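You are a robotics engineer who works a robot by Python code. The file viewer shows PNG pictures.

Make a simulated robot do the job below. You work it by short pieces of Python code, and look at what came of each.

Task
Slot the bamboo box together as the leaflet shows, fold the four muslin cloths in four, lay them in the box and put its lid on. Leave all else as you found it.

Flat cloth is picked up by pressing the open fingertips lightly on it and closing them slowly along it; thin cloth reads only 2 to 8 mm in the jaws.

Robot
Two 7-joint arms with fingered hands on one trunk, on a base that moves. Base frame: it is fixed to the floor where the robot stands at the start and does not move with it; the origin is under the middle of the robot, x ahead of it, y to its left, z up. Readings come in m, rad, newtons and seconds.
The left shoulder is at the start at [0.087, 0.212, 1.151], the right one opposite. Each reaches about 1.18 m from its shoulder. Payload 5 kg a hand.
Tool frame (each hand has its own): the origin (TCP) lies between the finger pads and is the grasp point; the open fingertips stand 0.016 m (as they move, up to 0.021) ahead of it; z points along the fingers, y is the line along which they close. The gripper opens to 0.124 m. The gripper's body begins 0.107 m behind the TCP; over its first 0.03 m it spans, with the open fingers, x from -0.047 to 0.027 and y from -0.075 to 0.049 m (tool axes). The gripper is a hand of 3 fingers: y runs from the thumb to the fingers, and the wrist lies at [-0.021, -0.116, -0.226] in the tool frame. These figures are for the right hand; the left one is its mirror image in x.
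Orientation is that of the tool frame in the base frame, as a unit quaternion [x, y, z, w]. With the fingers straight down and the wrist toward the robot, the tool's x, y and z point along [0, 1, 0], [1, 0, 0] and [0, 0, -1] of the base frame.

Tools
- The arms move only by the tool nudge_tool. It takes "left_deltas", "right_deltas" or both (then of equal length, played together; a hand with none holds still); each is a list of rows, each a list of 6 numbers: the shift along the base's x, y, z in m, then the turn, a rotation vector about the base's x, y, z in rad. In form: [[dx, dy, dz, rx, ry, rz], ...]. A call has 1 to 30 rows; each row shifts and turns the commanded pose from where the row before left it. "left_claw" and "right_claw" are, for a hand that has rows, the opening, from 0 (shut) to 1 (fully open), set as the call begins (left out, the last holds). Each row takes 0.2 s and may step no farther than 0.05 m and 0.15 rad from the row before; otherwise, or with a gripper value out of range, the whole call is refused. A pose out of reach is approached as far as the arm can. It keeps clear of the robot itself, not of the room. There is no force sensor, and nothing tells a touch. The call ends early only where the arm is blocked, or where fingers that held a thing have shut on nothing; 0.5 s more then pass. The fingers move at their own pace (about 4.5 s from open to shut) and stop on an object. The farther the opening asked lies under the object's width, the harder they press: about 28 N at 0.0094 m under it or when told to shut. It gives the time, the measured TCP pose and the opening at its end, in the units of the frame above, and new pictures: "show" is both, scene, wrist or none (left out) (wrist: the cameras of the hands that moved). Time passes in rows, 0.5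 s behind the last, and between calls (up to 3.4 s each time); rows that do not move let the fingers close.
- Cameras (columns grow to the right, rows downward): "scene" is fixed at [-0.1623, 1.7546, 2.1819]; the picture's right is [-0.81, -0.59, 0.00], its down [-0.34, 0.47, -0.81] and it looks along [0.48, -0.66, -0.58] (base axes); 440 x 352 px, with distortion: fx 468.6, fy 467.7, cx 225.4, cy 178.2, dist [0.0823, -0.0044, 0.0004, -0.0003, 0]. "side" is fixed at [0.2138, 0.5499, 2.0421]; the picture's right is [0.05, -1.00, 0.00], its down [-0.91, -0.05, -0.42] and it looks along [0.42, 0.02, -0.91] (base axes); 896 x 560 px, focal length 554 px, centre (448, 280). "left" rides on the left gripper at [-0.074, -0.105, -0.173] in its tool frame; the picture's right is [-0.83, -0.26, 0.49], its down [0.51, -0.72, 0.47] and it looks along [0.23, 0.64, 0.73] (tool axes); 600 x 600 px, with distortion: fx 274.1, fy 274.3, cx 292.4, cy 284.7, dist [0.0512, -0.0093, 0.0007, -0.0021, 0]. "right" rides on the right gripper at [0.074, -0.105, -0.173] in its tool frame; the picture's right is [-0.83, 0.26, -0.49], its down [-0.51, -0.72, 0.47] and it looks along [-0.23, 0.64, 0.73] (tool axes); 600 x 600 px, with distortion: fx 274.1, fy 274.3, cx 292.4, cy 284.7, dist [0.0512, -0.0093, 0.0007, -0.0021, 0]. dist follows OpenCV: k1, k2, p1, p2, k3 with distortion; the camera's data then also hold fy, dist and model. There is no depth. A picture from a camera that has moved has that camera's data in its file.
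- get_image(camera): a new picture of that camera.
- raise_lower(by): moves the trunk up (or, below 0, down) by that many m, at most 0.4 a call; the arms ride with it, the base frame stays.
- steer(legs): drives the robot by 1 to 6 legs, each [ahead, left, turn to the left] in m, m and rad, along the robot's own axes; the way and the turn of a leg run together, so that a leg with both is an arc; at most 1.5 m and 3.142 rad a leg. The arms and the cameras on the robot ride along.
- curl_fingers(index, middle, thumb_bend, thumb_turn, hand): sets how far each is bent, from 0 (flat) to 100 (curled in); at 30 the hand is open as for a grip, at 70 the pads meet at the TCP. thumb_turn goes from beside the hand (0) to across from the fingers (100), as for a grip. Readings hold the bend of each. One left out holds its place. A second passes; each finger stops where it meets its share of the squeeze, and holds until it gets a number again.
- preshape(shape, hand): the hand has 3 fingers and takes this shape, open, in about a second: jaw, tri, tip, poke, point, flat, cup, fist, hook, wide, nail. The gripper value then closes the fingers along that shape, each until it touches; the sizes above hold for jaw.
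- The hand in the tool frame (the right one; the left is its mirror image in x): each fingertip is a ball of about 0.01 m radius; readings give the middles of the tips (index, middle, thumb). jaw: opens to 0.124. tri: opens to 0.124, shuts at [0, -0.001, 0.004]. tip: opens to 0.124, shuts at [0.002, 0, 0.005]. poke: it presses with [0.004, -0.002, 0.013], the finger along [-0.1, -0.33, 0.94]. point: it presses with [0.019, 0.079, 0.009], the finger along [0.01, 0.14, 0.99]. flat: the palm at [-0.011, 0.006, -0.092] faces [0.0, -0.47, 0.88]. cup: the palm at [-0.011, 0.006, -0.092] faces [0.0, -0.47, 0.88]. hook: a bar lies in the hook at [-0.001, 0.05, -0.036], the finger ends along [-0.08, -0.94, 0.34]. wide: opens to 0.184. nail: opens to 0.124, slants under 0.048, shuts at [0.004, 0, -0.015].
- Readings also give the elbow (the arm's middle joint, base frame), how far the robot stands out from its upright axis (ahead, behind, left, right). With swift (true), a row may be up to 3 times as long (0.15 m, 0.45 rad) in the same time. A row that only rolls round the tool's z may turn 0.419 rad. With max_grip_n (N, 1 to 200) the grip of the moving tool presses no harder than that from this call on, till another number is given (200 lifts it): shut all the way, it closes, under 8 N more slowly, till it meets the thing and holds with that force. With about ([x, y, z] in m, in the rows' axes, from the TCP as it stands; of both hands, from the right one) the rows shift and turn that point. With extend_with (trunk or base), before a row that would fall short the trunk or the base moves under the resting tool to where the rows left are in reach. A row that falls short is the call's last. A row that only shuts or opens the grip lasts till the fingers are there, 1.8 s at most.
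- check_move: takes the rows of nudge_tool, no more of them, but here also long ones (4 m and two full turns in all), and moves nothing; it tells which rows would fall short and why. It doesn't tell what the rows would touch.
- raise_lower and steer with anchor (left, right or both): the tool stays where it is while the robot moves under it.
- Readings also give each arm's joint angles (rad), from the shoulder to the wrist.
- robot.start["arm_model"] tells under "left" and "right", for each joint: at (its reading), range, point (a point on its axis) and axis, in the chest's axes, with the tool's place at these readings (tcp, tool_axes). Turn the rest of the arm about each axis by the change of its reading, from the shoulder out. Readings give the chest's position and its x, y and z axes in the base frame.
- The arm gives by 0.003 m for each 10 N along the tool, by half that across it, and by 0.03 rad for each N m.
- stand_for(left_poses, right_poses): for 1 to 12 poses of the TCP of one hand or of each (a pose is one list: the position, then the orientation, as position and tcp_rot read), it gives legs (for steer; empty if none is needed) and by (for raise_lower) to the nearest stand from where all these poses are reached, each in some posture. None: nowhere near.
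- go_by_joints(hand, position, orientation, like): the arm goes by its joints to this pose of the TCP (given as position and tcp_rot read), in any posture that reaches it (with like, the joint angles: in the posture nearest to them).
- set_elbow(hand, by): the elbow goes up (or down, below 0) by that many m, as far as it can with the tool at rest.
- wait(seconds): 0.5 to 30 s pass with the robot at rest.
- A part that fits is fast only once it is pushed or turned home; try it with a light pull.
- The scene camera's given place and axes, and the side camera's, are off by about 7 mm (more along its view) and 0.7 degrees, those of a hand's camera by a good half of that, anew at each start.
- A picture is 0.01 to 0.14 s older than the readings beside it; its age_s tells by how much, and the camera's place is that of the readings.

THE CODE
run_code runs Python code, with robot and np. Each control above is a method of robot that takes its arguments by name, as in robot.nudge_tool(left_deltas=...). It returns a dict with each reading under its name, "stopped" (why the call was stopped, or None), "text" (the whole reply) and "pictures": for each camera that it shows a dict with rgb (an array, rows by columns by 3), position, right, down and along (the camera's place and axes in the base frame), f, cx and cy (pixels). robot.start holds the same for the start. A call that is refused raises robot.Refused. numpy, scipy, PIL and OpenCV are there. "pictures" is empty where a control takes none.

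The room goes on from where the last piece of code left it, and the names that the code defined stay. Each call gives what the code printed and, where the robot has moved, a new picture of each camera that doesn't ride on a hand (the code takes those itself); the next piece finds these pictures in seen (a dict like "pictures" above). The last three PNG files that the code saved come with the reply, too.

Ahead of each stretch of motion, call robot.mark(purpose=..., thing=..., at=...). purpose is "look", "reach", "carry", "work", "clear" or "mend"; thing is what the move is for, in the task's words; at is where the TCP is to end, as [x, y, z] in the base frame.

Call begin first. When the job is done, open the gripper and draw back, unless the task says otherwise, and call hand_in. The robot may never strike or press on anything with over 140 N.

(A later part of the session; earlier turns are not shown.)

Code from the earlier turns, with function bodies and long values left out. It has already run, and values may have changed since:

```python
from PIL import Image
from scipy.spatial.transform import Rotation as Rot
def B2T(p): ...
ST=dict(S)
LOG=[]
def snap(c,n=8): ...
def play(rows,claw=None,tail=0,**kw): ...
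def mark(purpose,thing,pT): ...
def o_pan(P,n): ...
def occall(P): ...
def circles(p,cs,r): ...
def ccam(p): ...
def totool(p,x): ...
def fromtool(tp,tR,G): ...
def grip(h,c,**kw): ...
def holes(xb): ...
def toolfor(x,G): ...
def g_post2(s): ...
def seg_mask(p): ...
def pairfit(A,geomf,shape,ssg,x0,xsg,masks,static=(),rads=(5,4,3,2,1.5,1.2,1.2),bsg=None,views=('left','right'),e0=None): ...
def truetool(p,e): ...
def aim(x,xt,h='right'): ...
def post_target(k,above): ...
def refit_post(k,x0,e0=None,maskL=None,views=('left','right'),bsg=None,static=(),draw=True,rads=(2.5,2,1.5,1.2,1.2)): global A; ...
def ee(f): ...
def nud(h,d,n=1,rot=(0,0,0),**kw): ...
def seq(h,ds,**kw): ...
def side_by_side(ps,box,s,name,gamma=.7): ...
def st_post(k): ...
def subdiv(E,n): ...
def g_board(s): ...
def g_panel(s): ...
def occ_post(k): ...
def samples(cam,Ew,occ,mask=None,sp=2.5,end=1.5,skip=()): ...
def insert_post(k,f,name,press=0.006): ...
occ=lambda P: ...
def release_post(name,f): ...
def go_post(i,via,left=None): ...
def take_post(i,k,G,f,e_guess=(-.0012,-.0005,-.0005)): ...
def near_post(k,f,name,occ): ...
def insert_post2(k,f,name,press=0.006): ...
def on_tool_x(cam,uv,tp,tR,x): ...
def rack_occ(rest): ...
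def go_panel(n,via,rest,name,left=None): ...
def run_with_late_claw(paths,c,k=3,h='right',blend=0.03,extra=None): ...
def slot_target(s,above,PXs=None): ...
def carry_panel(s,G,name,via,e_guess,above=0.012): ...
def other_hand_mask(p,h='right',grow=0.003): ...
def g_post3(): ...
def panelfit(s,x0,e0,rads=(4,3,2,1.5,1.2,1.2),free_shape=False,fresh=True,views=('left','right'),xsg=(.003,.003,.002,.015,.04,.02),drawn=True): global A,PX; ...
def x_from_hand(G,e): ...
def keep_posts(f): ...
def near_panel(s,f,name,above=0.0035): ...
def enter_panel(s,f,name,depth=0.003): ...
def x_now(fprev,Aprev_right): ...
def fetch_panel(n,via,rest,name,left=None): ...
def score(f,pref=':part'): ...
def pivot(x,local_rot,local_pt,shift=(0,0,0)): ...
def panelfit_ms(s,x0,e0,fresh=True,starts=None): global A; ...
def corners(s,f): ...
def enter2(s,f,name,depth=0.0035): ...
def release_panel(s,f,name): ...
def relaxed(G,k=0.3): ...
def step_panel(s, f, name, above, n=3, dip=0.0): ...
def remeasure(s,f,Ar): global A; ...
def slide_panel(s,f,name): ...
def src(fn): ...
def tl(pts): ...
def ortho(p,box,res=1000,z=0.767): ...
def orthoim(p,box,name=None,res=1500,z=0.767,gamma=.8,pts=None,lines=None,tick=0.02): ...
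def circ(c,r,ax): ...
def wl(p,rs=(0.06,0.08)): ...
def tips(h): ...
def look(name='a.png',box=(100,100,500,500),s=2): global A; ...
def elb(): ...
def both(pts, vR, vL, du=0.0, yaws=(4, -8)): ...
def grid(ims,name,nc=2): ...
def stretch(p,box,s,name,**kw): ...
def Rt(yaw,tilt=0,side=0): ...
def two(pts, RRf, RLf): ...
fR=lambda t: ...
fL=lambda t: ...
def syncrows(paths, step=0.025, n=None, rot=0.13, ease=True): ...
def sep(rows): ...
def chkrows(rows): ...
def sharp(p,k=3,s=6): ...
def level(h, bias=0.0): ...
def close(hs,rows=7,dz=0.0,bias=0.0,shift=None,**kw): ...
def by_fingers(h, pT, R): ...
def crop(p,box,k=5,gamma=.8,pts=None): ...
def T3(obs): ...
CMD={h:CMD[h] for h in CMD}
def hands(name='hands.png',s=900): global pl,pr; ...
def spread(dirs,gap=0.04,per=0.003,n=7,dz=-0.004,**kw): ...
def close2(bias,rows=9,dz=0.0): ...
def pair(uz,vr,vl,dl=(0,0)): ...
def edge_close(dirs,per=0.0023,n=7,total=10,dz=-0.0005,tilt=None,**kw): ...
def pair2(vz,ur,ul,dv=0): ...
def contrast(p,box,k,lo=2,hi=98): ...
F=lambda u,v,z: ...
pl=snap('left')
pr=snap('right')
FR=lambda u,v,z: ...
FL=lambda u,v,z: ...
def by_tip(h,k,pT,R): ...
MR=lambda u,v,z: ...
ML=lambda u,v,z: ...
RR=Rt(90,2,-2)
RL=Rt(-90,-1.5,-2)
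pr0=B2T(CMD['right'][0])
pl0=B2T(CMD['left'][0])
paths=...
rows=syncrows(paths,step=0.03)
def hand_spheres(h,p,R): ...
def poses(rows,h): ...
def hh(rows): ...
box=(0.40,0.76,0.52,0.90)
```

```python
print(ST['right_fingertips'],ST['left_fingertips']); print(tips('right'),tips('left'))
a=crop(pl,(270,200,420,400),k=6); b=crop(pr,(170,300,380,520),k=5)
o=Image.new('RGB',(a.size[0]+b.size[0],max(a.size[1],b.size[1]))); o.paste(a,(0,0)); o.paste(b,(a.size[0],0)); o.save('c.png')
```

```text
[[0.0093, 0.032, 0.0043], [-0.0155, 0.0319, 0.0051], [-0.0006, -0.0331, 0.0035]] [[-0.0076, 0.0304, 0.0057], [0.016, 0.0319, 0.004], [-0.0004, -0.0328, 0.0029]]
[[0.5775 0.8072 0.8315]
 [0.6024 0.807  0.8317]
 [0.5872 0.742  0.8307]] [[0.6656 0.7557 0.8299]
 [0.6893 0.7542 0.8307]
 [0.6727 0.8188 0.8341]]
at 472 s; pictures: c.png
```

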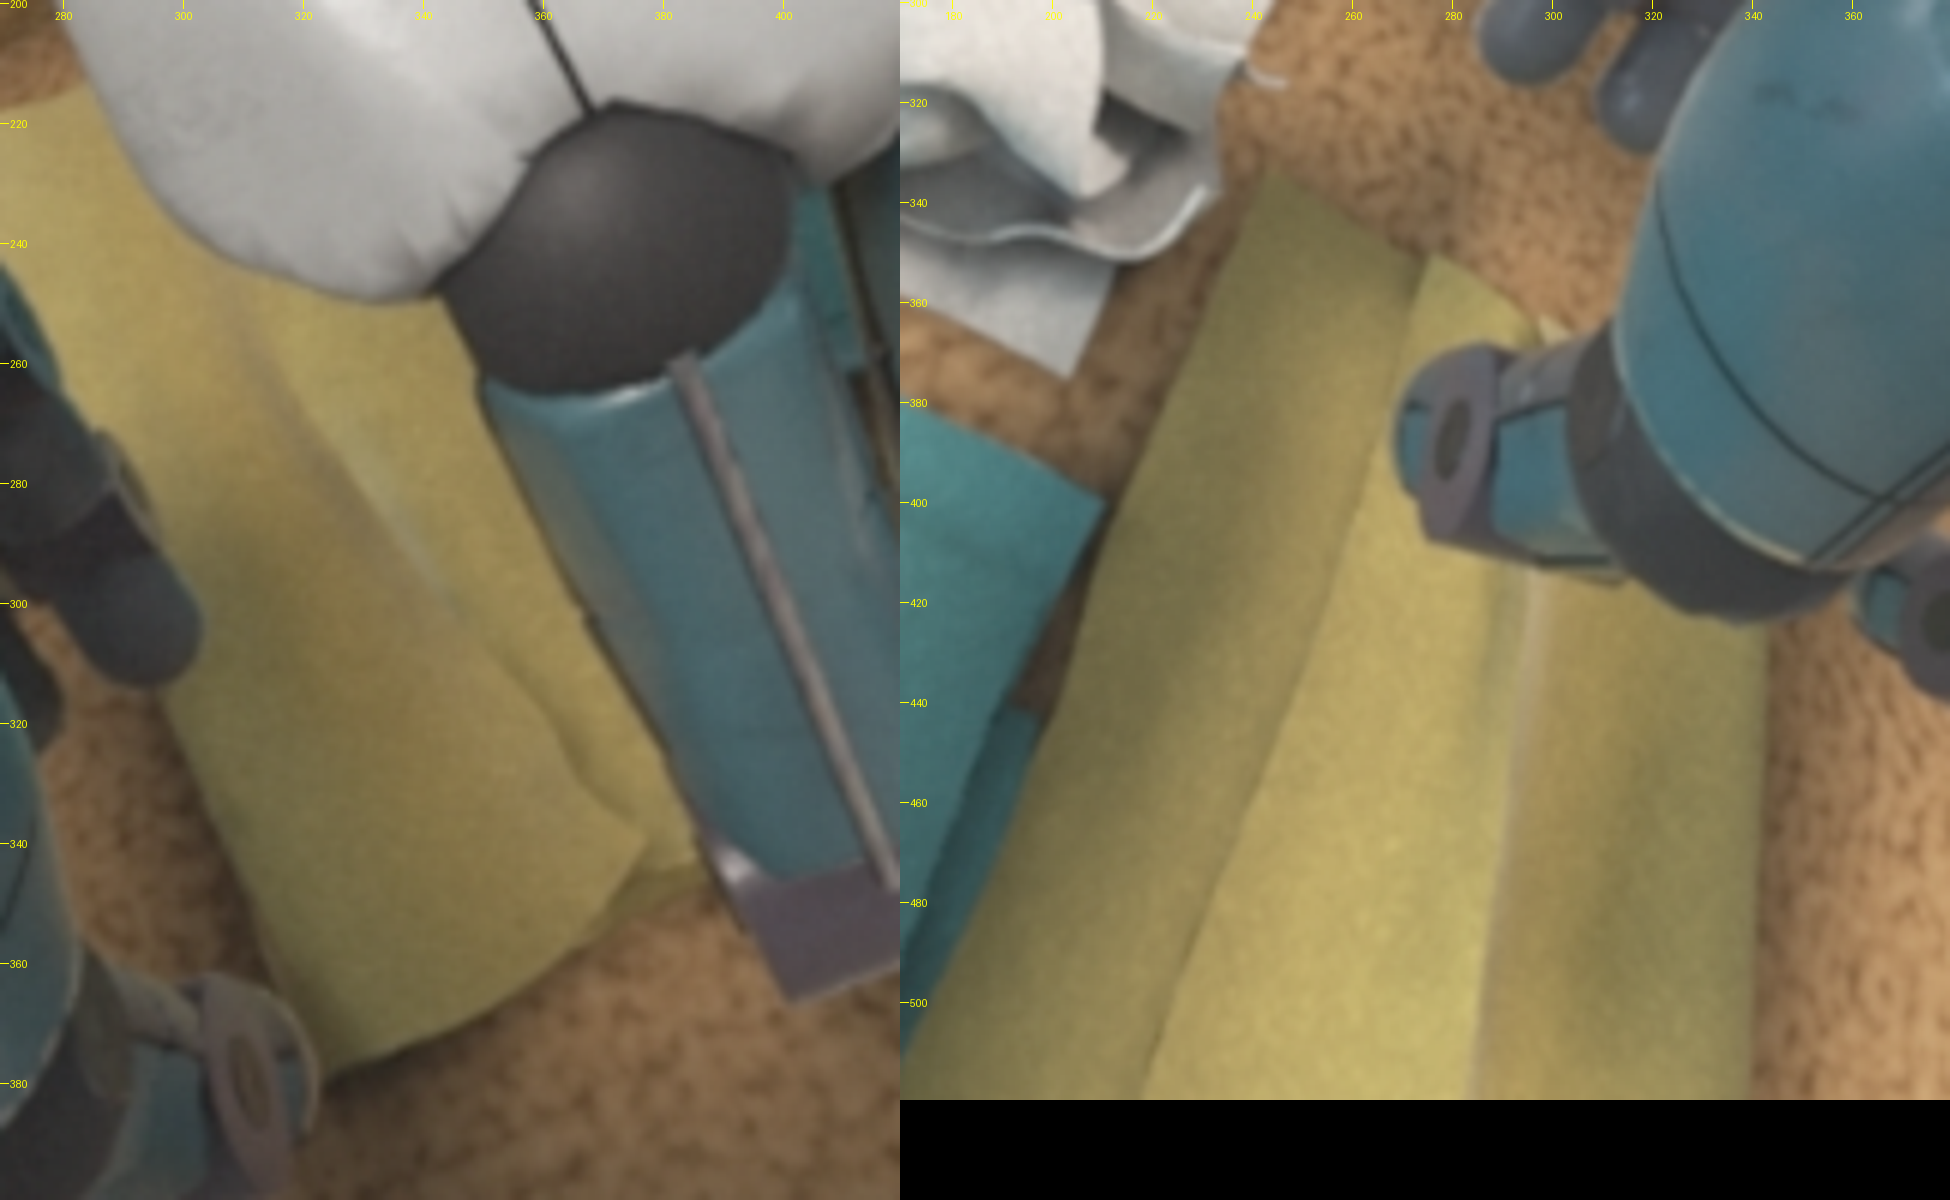

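```python
RL=Rt(-90,2.2,-2); Rd=Rt(90,4.5,-7)
paths={'right':[((0.603,0.777,0.80),Rd),((0.6045,0.777,0.7797),Rd)],'left':[((0.669,0.7765,0.80),RL),((0.669,0.7765,0.777),RL)]}
rows=syncrows(paths,step=0.018); print(hh(rows)); chkrows(rows)
mark('work','yellow muslin cloth',(0.6045,0.777,0.78))
play(rows); print(tips('right'),tips('left'))
hands()
grid([orthoim(p,(0.50,0.76,0.60,0.86),res=3400) for p in (pl,pr)],'o2.png')
```

```text
[0.027 0.022 0.021 0.02  0.02 ]
5 rows ok
right uvz [0.6054 0.7775 0.7827] meas-cmd mm [0.9 0.5 3. ] deg [-0.36 -0.13  0.14] gap 0.0441 t 473.2
left uvz [0.6693 0.7773 0.7791] meas-cmd mm [0.3 0.8 2.1] deg [-0.16  0.04  0.25] gap 0.0446 t 473.2
[[0.5966 0.8098 0.7796]
 [0.6213 0.8096 0.7819]
 [0.6067 0.7453 0.7771]] [[0.6616 0.7467 0.7749]
 [0.6853 0.7453 0.7759]
 [0.6686 0.8099 0.7749]]
at 473 s; pictures: scene, side, hands.png, o2.png
```

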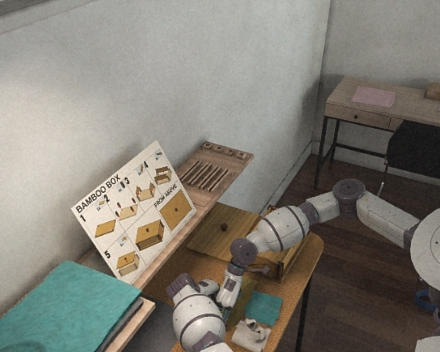

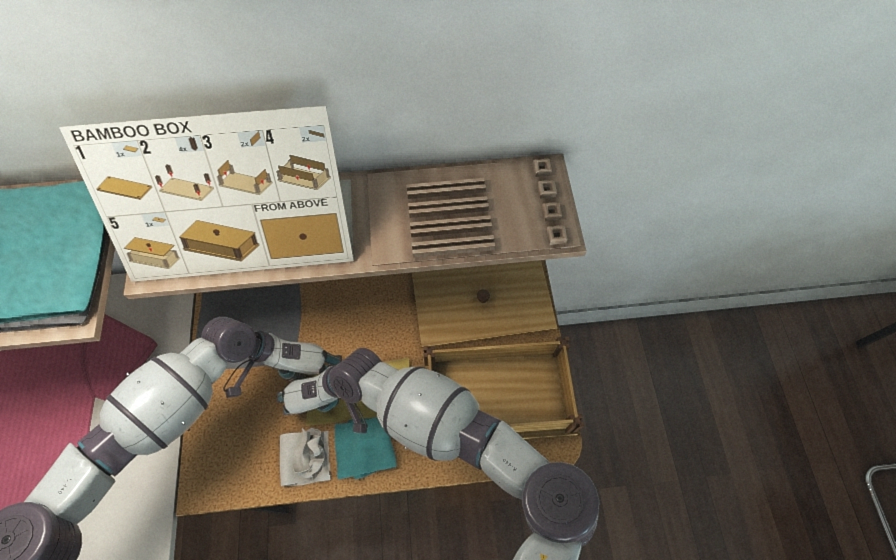

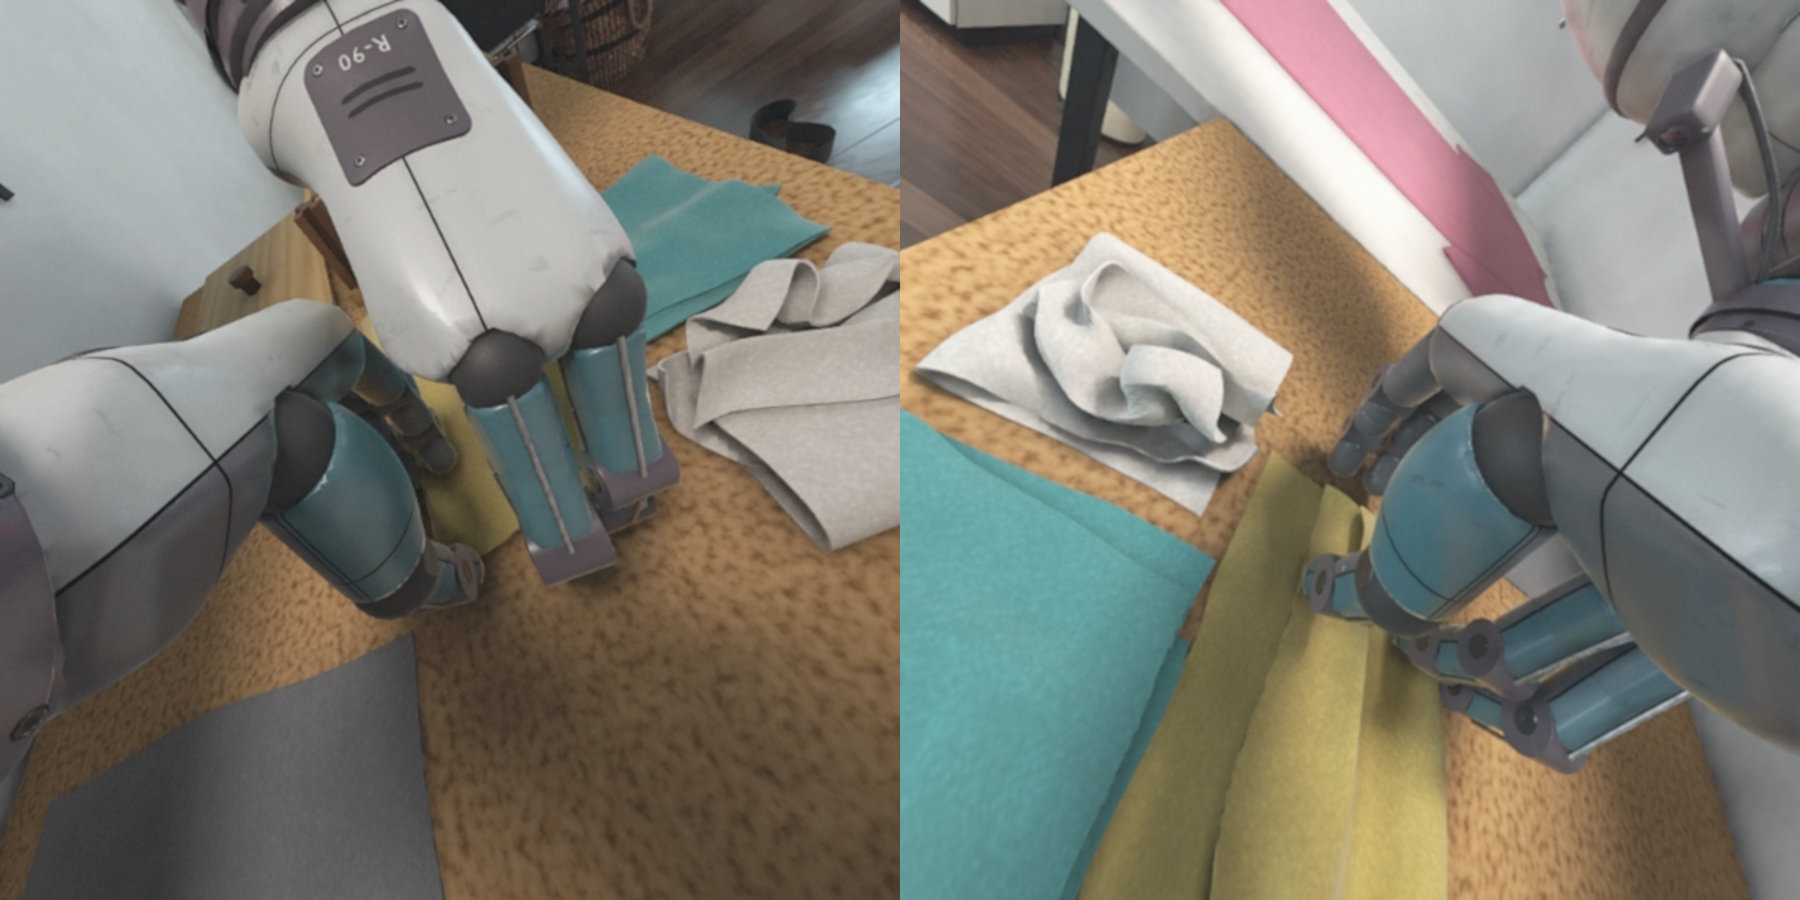

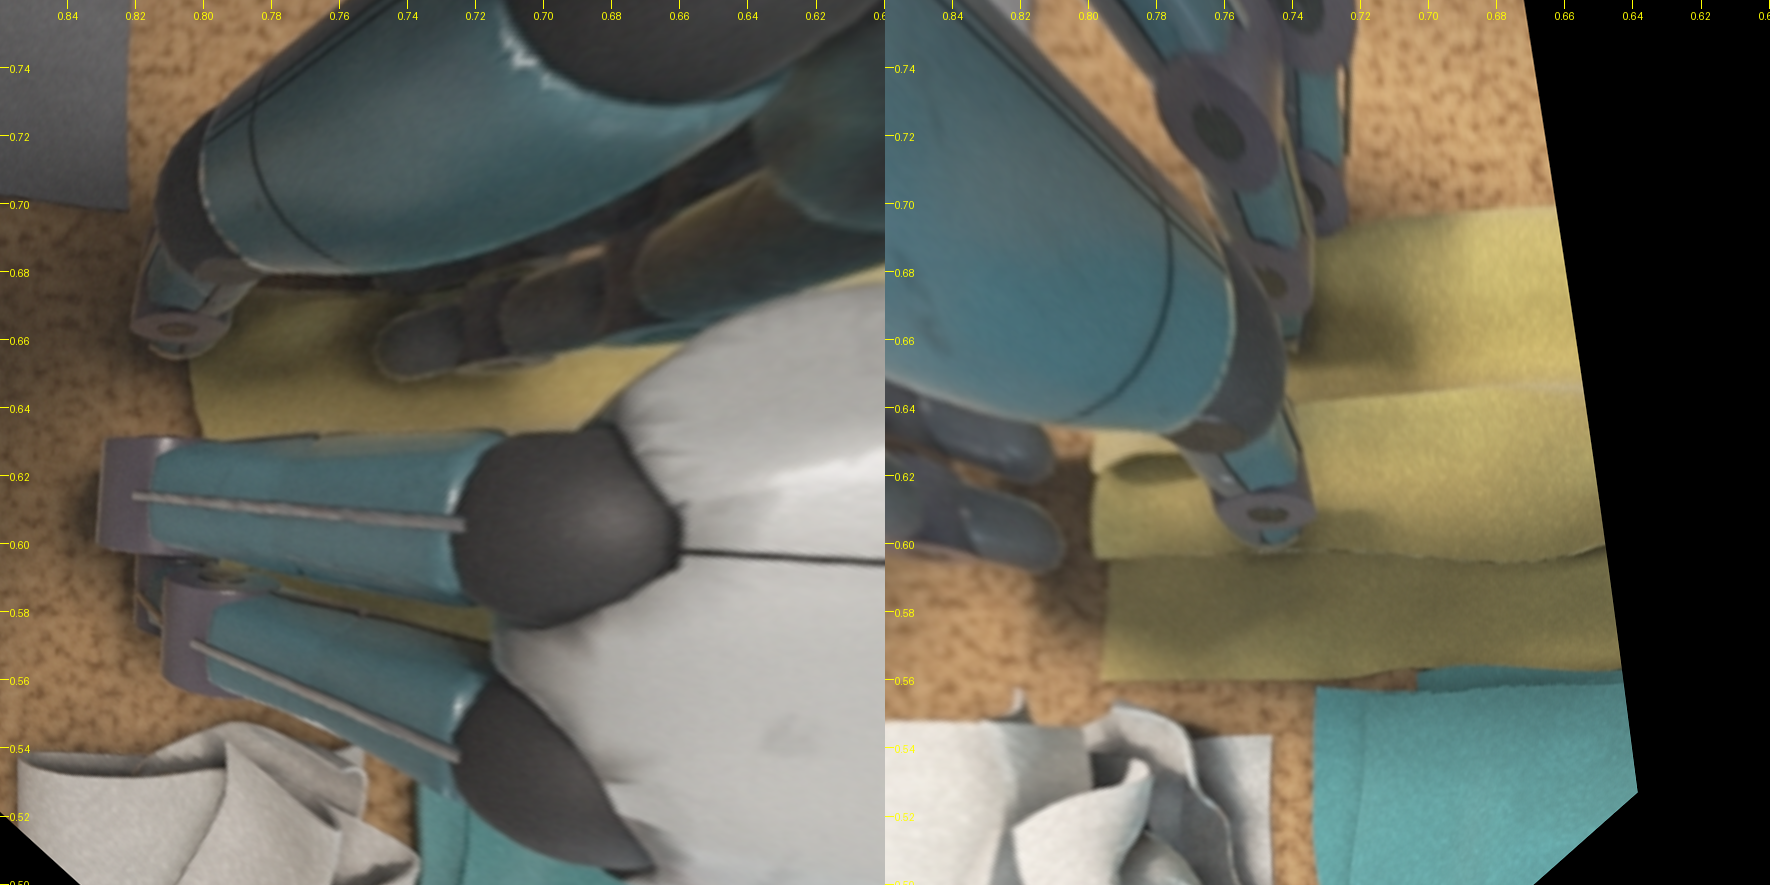

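```python
mark('work','yellow muslin cloth',(0.577,0.777,0.78))
seq('right',[(-0.004,0,0.0007),(-0.006,0,0),(-0.006,0,0),(-0.006,0,0),(-0.004,0,0),(-0.002,0,0)]); print(tips('right'))
hands()
grid([orthoim(p,(0.50,0.76,0.60,0.86),res=3400) for p in (pl,pr)],'o2.png')
```

```text
right uvz [0.5779 0.7771 0.7829] meas-cmd mm [1.4 0.1 2.5] deg [-0.37 -0.25  0.25] gap 0.0452 t 474.9
[[0.569  0.8094 0.7798]
 [0.5937 0.8092 0.7821]
 [0.5762 0.7447 0.7777]]
at 475 s; pictures: scene, side, hands.png, o2.png
```

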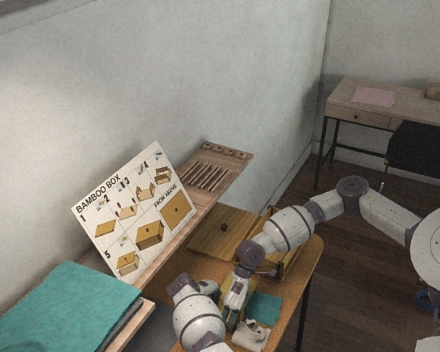

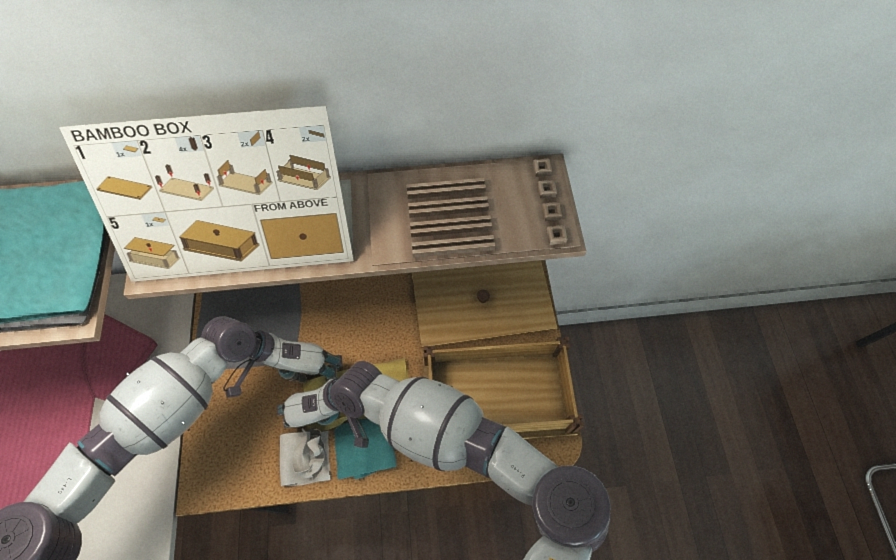

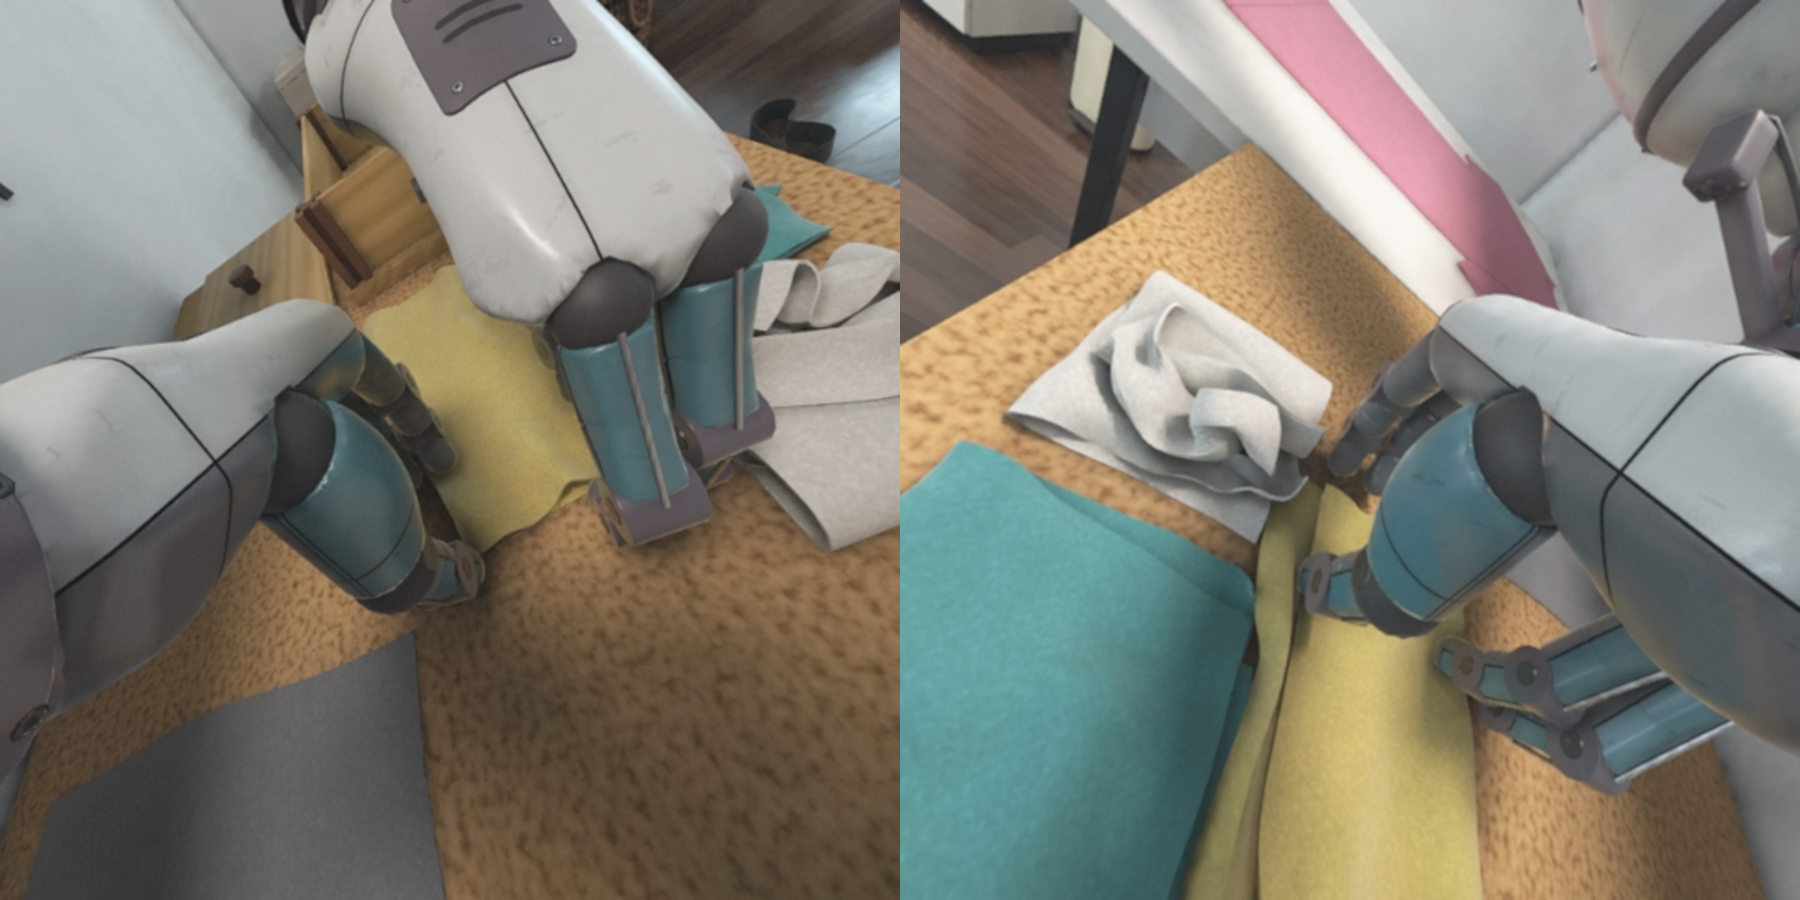

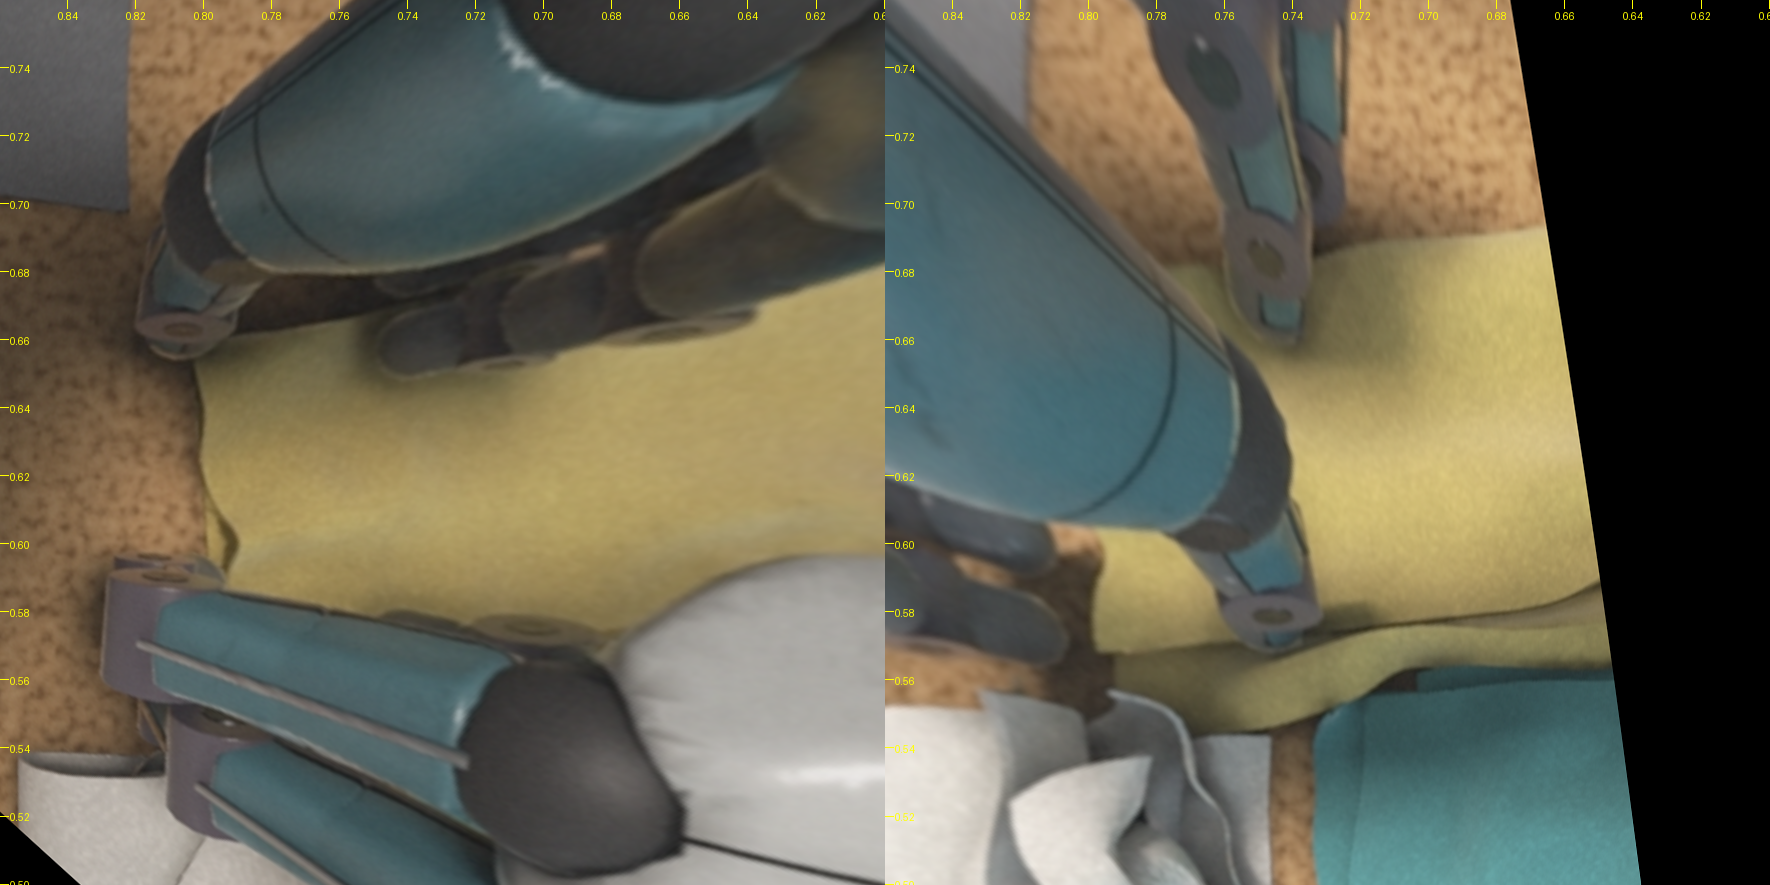

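```python
RR=Rt(90,-0.8,-2.5); RL=Rt(-90,2.2,-2.5)
paths={'right':[((0.578,0.777,0.790),CMD['right'][1]),((0.583,0.7765,0.789),RR),((0.583,0.7765,0.778),RR)],
       'left':[((0.668,0.7765,0.788),CMD['left'][1]),((0.657,0.7765,0.788),RL),((0.6565,0.7765,0.777),RL)]}
rows=syncrows(paths,step=0.008); print(hh(rows)); chkrows(rows)
mark('reach','yellow muslin cloth',(0.583,0.7765,0.778))
play(rows); print(tips('right'),tips('left'))
hands()
grid([orthoim(p,(0.50,0.76,0.60,0.86),res=3400) for p in (pl,pr)],'o2.png')
```

```text
[0.046 0.032 0.02  0.02 ]
4 rows ok
right uvz [0.584  0.7772 0.7804] meas-cmd mm [1.  0.7 2.4] deg [-0.08  0.16  0.08] gap 0.0441 t 476.9
left uvz [0.6569 0.7767 0.7796] meas-cmd mm [0.4 0.2 2.6] deg [-0.02 -0.13  0.26] gap 0.0425 t 476.9
[[0.5748 0.8091 0.7752]
 [0.5996 0.8091 0.7754]
 [0.5845 0.7441 0.7772]] [[0.6492 0.746  0.7754]
 [0.6718 0.7459 0.7751]
 [0.6569 0.8097 0.7747]]
at 477 s; pictures: scene, side, hands.png, o2.png
```

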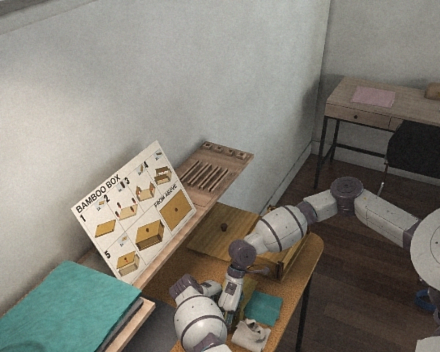

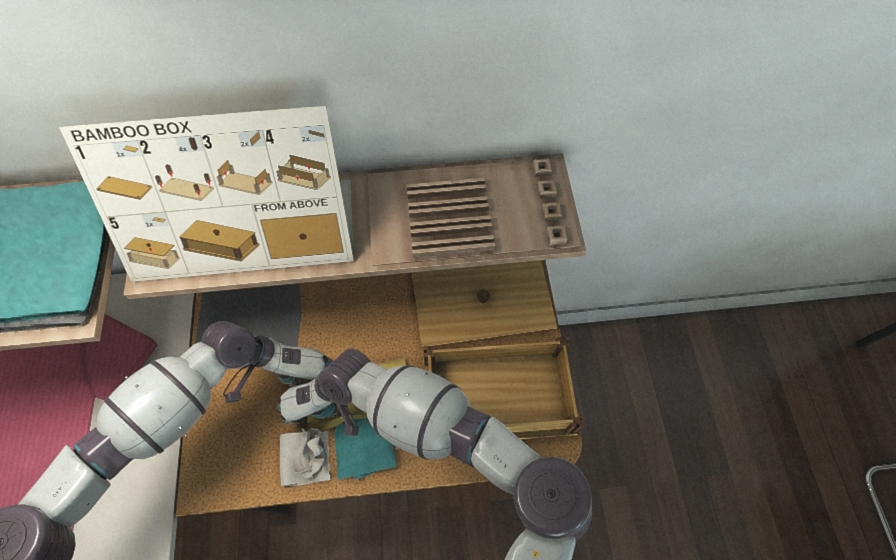

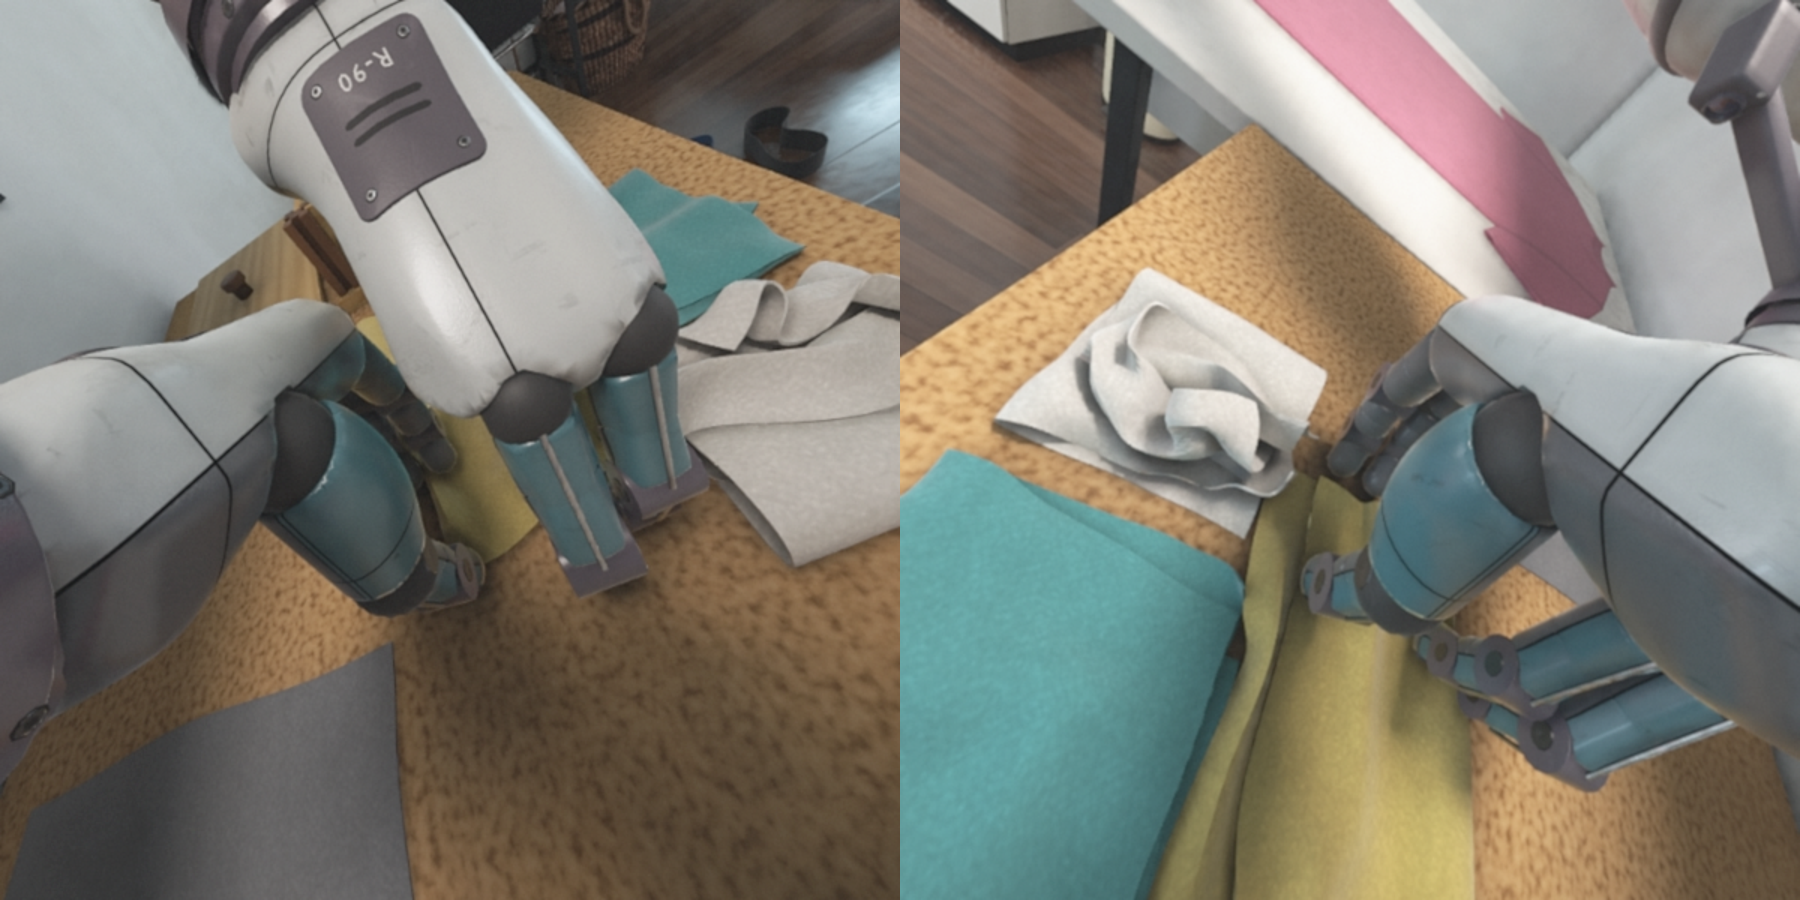

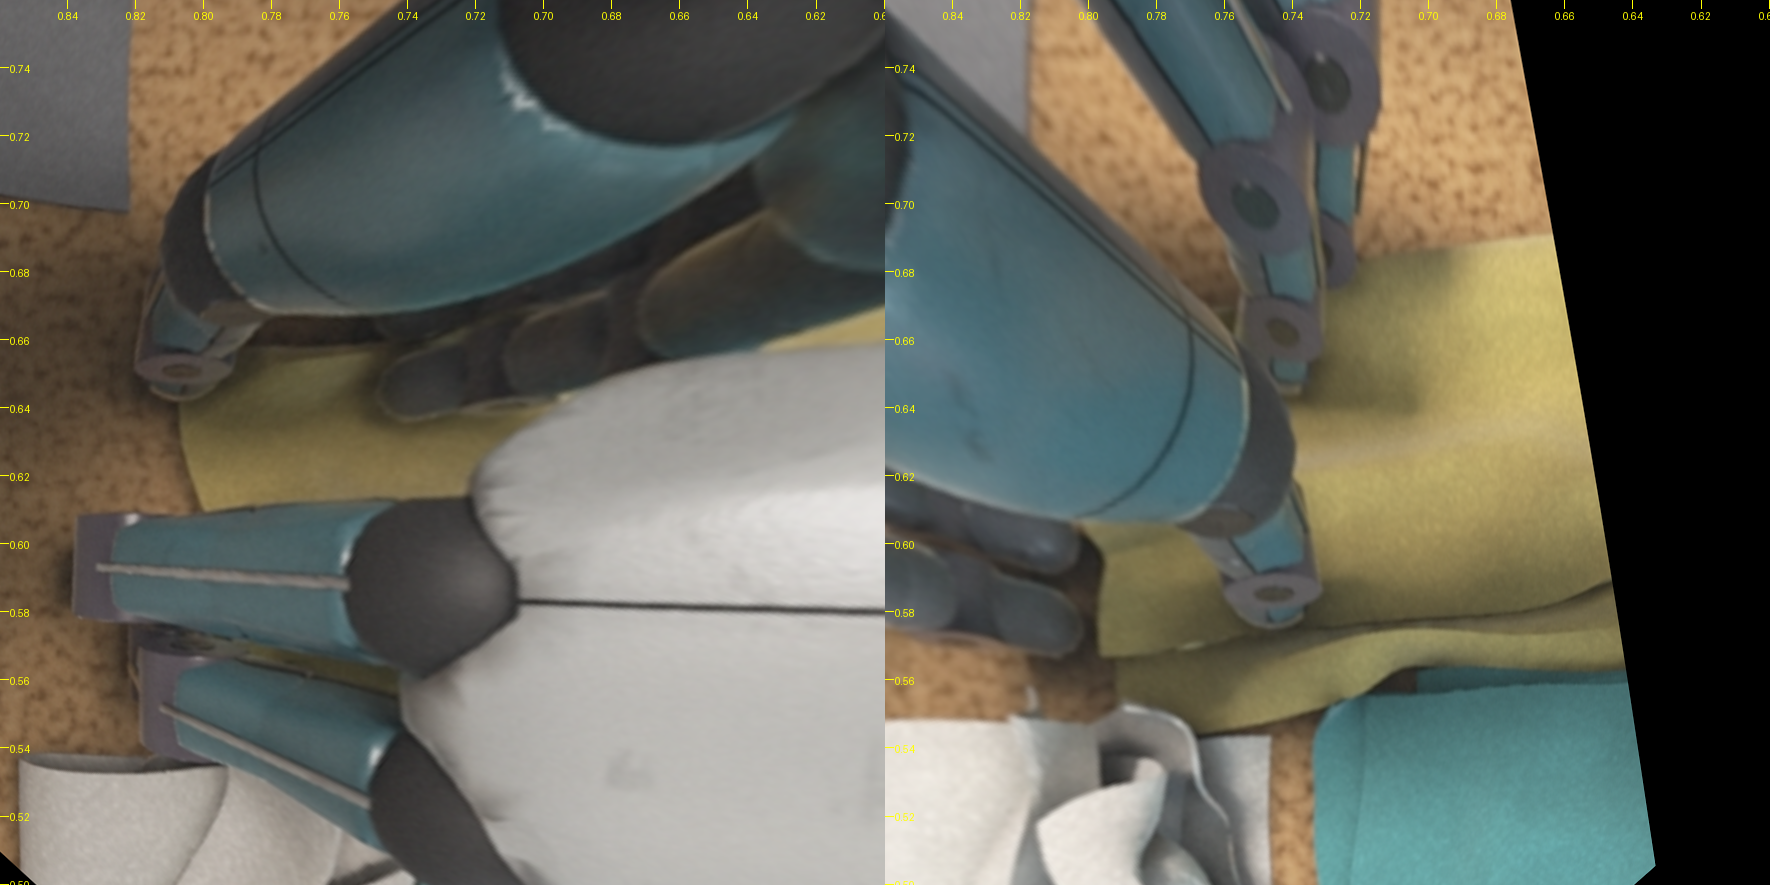

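```python
last=None
for p in LOG:
    if p.get('cam')=='right' and p['t']>230 and 'tips' in p:
        R=p['tR']; y=B2T(R[:,1]); g=np.linalg.norm(p['tips'][:2].mean(0)-p['tips'][2])-0.021
        s='%.1f %s yaw %.0f gap %.3f'%(p['t'],B2T(p['tp']).round(4),np.degrees(np.arctan2(y[1],y[0])),g)
        if s!=last and abs(y[1])>0.8: print(s)
        last=s
```

```text
301.7 [0.4569 0.5894 0.78  ] yaw 90 gap 0.044
304.4 [0.4575 0.6151 0.7806] yaw 90 gap -0.005
305.5 [0.4571 0.6278 0.8331] yaw 90 gap -0.005
307.9 [0.4559 0.7622 0.8007] yaw 90 gap -0.005
310.8 [0.4564 0.8289 0.7922] yaw 90 gap 0.030
318.4 [0.5236 0.8013 0.8385] yaw 75 gap 0.030
321.1 [0.4563 0.7301 0.7803] yaw 84 gap 0.041
323.6 [0.459  0.7465 0.7822] yaw 84 gap -0.002
325.0 [0.4583 0.752  0.8239] yaw 84 gap -0.002
327.8 [0.4615 0.633  0.7867] yaw 89 gap -0.002
374.7 [0.4252 0.8197 0.7798] yaw 90 gap 0.043
377.3 [0.4248 0.8393 0.7803] yaw 90 gap -0.004
380.2 [0.4348 0.8623 0.8522] yaw 90 gap -0.005
382.2 [0.4504 0.9729 0.9688] yaw 90 gap -0.005
384.6 [0.4517 0.8433 0.8625] yaw 90 gap -0.005
387.0 [0.4452 0.9751 0.7999] yaw 90 gap -0.005
389.1 [0.4513 0.9959 1.0178] yaw 90 gap -0.005
394.4 [0.4518 0.8008 0.8642] yaw 90 gap -0.005
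396.7 [0.4469 0.9267 0.8009] yaw 90 gap -0.005
421.7 [0.4564 0.9004 0.8354] yaw 90 gap 0.044
424.7 [0.4505 0.8597 0.7806] yaw 101 gap 0.045
426.9 [0.4377 0.9434 0.7804] yaw 90 gap 0.044
431.2 [0.4406 0.9251 0.8512] yaw 90 gap -0.009
433.6 [0.4492 0.7976 0.7995] yaw 90 gap -0.009
471.7 [0.5866 0.775  0.8352] yaw 90 gap 0.044
473.2 [0.6054 0.7775 0.7827] yaw 90 gap 0.044
474.9 [0.5779 0.7771 0.7829] yaw 90 gap 0.044
476.9 [0.584  0.7772 0.7804] yaw 90 gap 0.044
at 477 s; pictures: none, as the robot has not moved
```

```python
mark('work','yellow muslin cloth',(0.583,0.758,0.778))
edge_close({'right':(0,-1),'left':(0,-1)},per=0.0024,n=8,total=11,max_grip_n=25)
hands()
```

```text
right uvz [0.5851 0.7577 0.781 ] meas-cmd mm [2.1 0.4 3.5] deg [-0.21 -0.06  0.08] gap 0.0 t 479.6
left uvz [0.658  0.7567 0.7793] meas-cmd mm [ 1.5 -0.6  2.8] deg [-0.14 -0.24  0.27] gap 0.0 t 479.6
right [[0.5759, 0.7621, 0.7754], [0.6018, 0.7613, 0.7767], [0.5863, 0.7474, 0.7774]] [70.0, 71.0, 70.0, 100.0]
left [[0.6481, 0.752, 0.7747], [0.6727, 0.7629, 0.777], [0.6566, 0.7697, 0.7749]] [69.0, 74.0, 70.0, 100.0]
at 480 s; pictures: scene, side, hands.png
```

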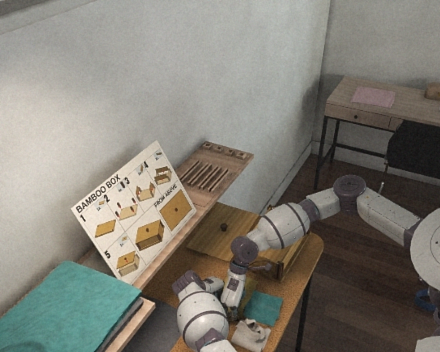

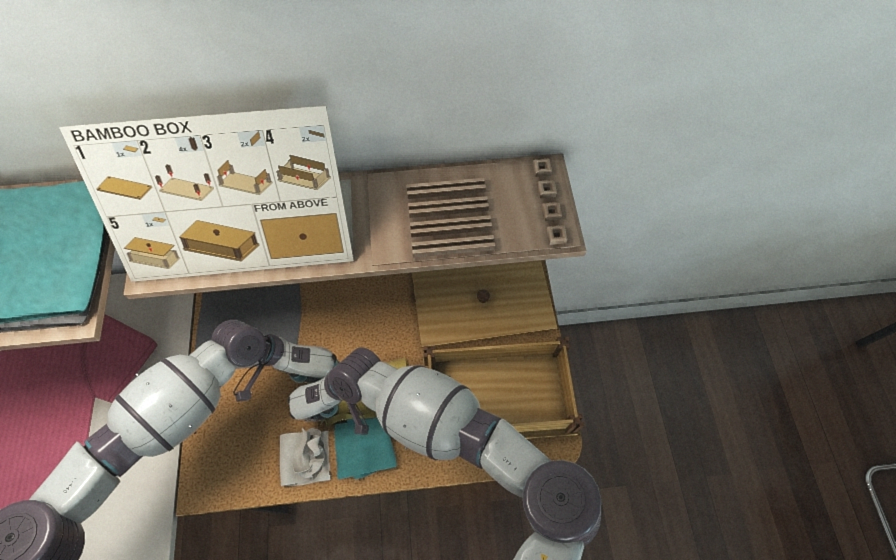

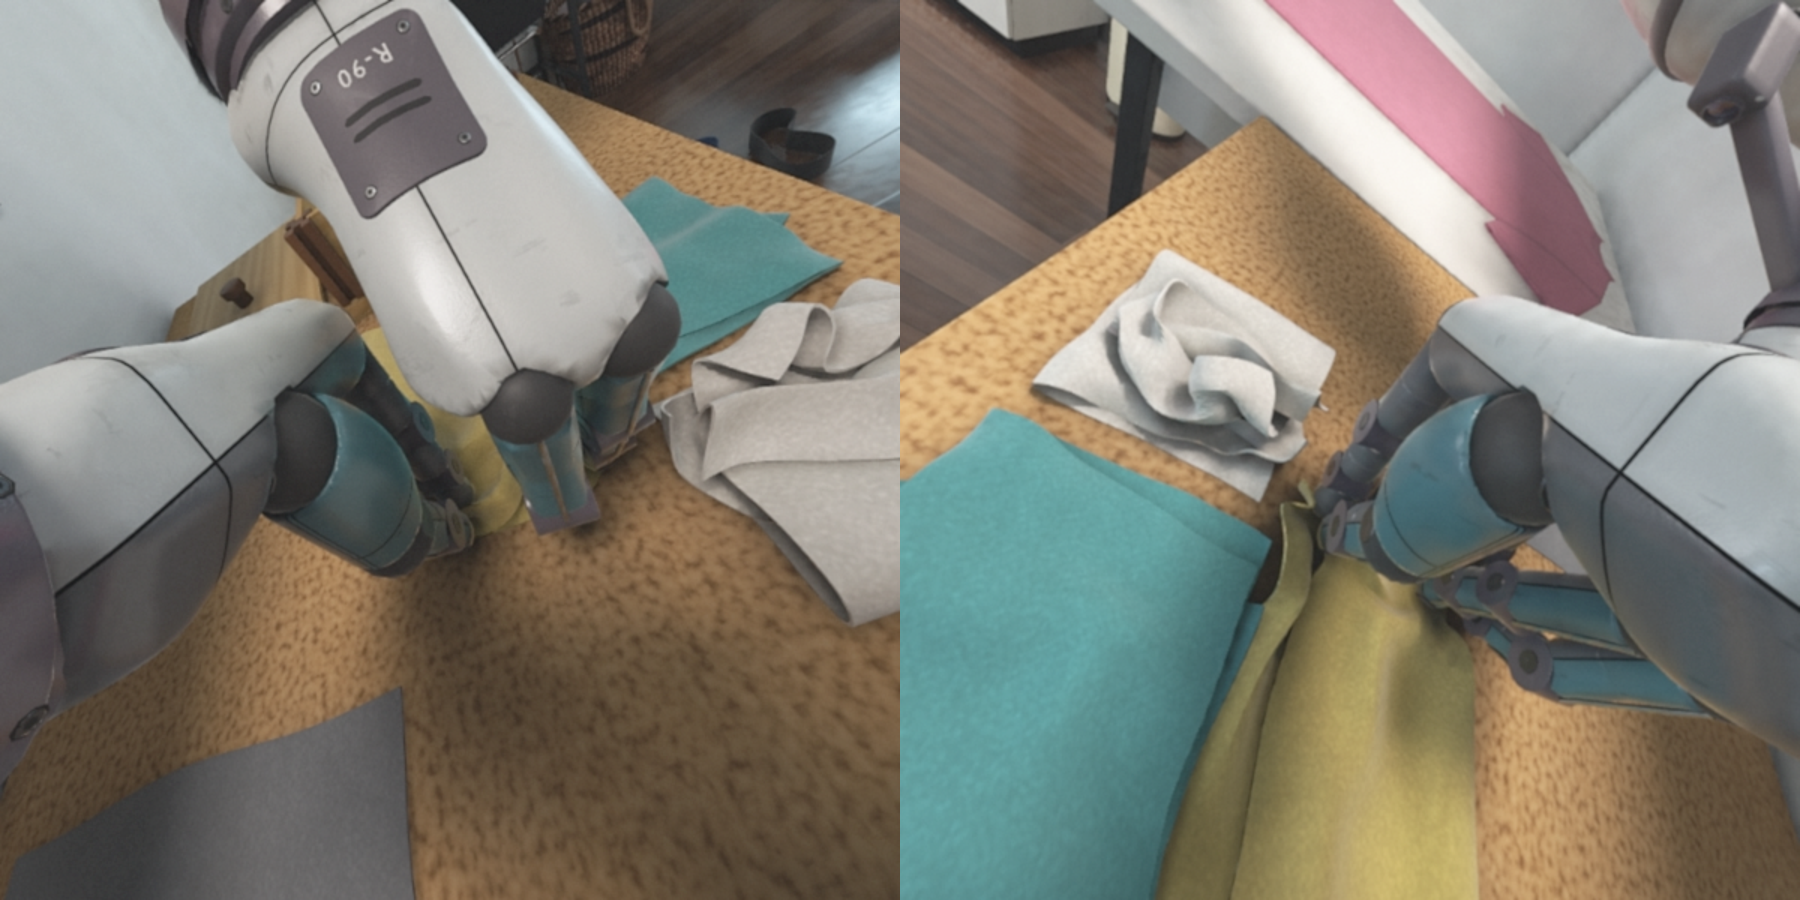

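```python
RR=Rt(90,0,-2.5); RL=Rt(-90,0,-2.5)
paths=pair2([(0.762,0.795),(0.772,0.83),(0.772,0.862)],[0.586,0.592,0.594],[0.661,0.669,0.672])
rows=syncrows(paths,step=0.016); print(hh(rows)); chkrows(rows)
mark('work','yellow muslin cloth',(0.594,0.772,0.862))
play(rows); elb()
ps=snap('side'); hands()
grid([orthoim(p,(0.50,0.76,0.50,0.86),res=2500) for p in (pl,pr)],'o2.png')
```

```text
[0.02  0.021 0.022 0.022 0.023 0.023 0.024]
7 rows ok
right uvz [0.5944 0.7723 0.8629] meas-cmd mm [0.4 0.3 0.9] deg [-0.08  0.21  0.33] gap 0.0 t 481.5
left uvz [0.6726 0.7723 0.8621] meas-cmd mm [0.6 0.3 0.1] deg [-0.01  0.15  0.21] gap 0.0 t 481.5
elbows [0.3587 1.1625 1.1258] [0.323  0.3245 1.1622]
at 482 s; pictures: scene, side, hands.png, o2.png
```

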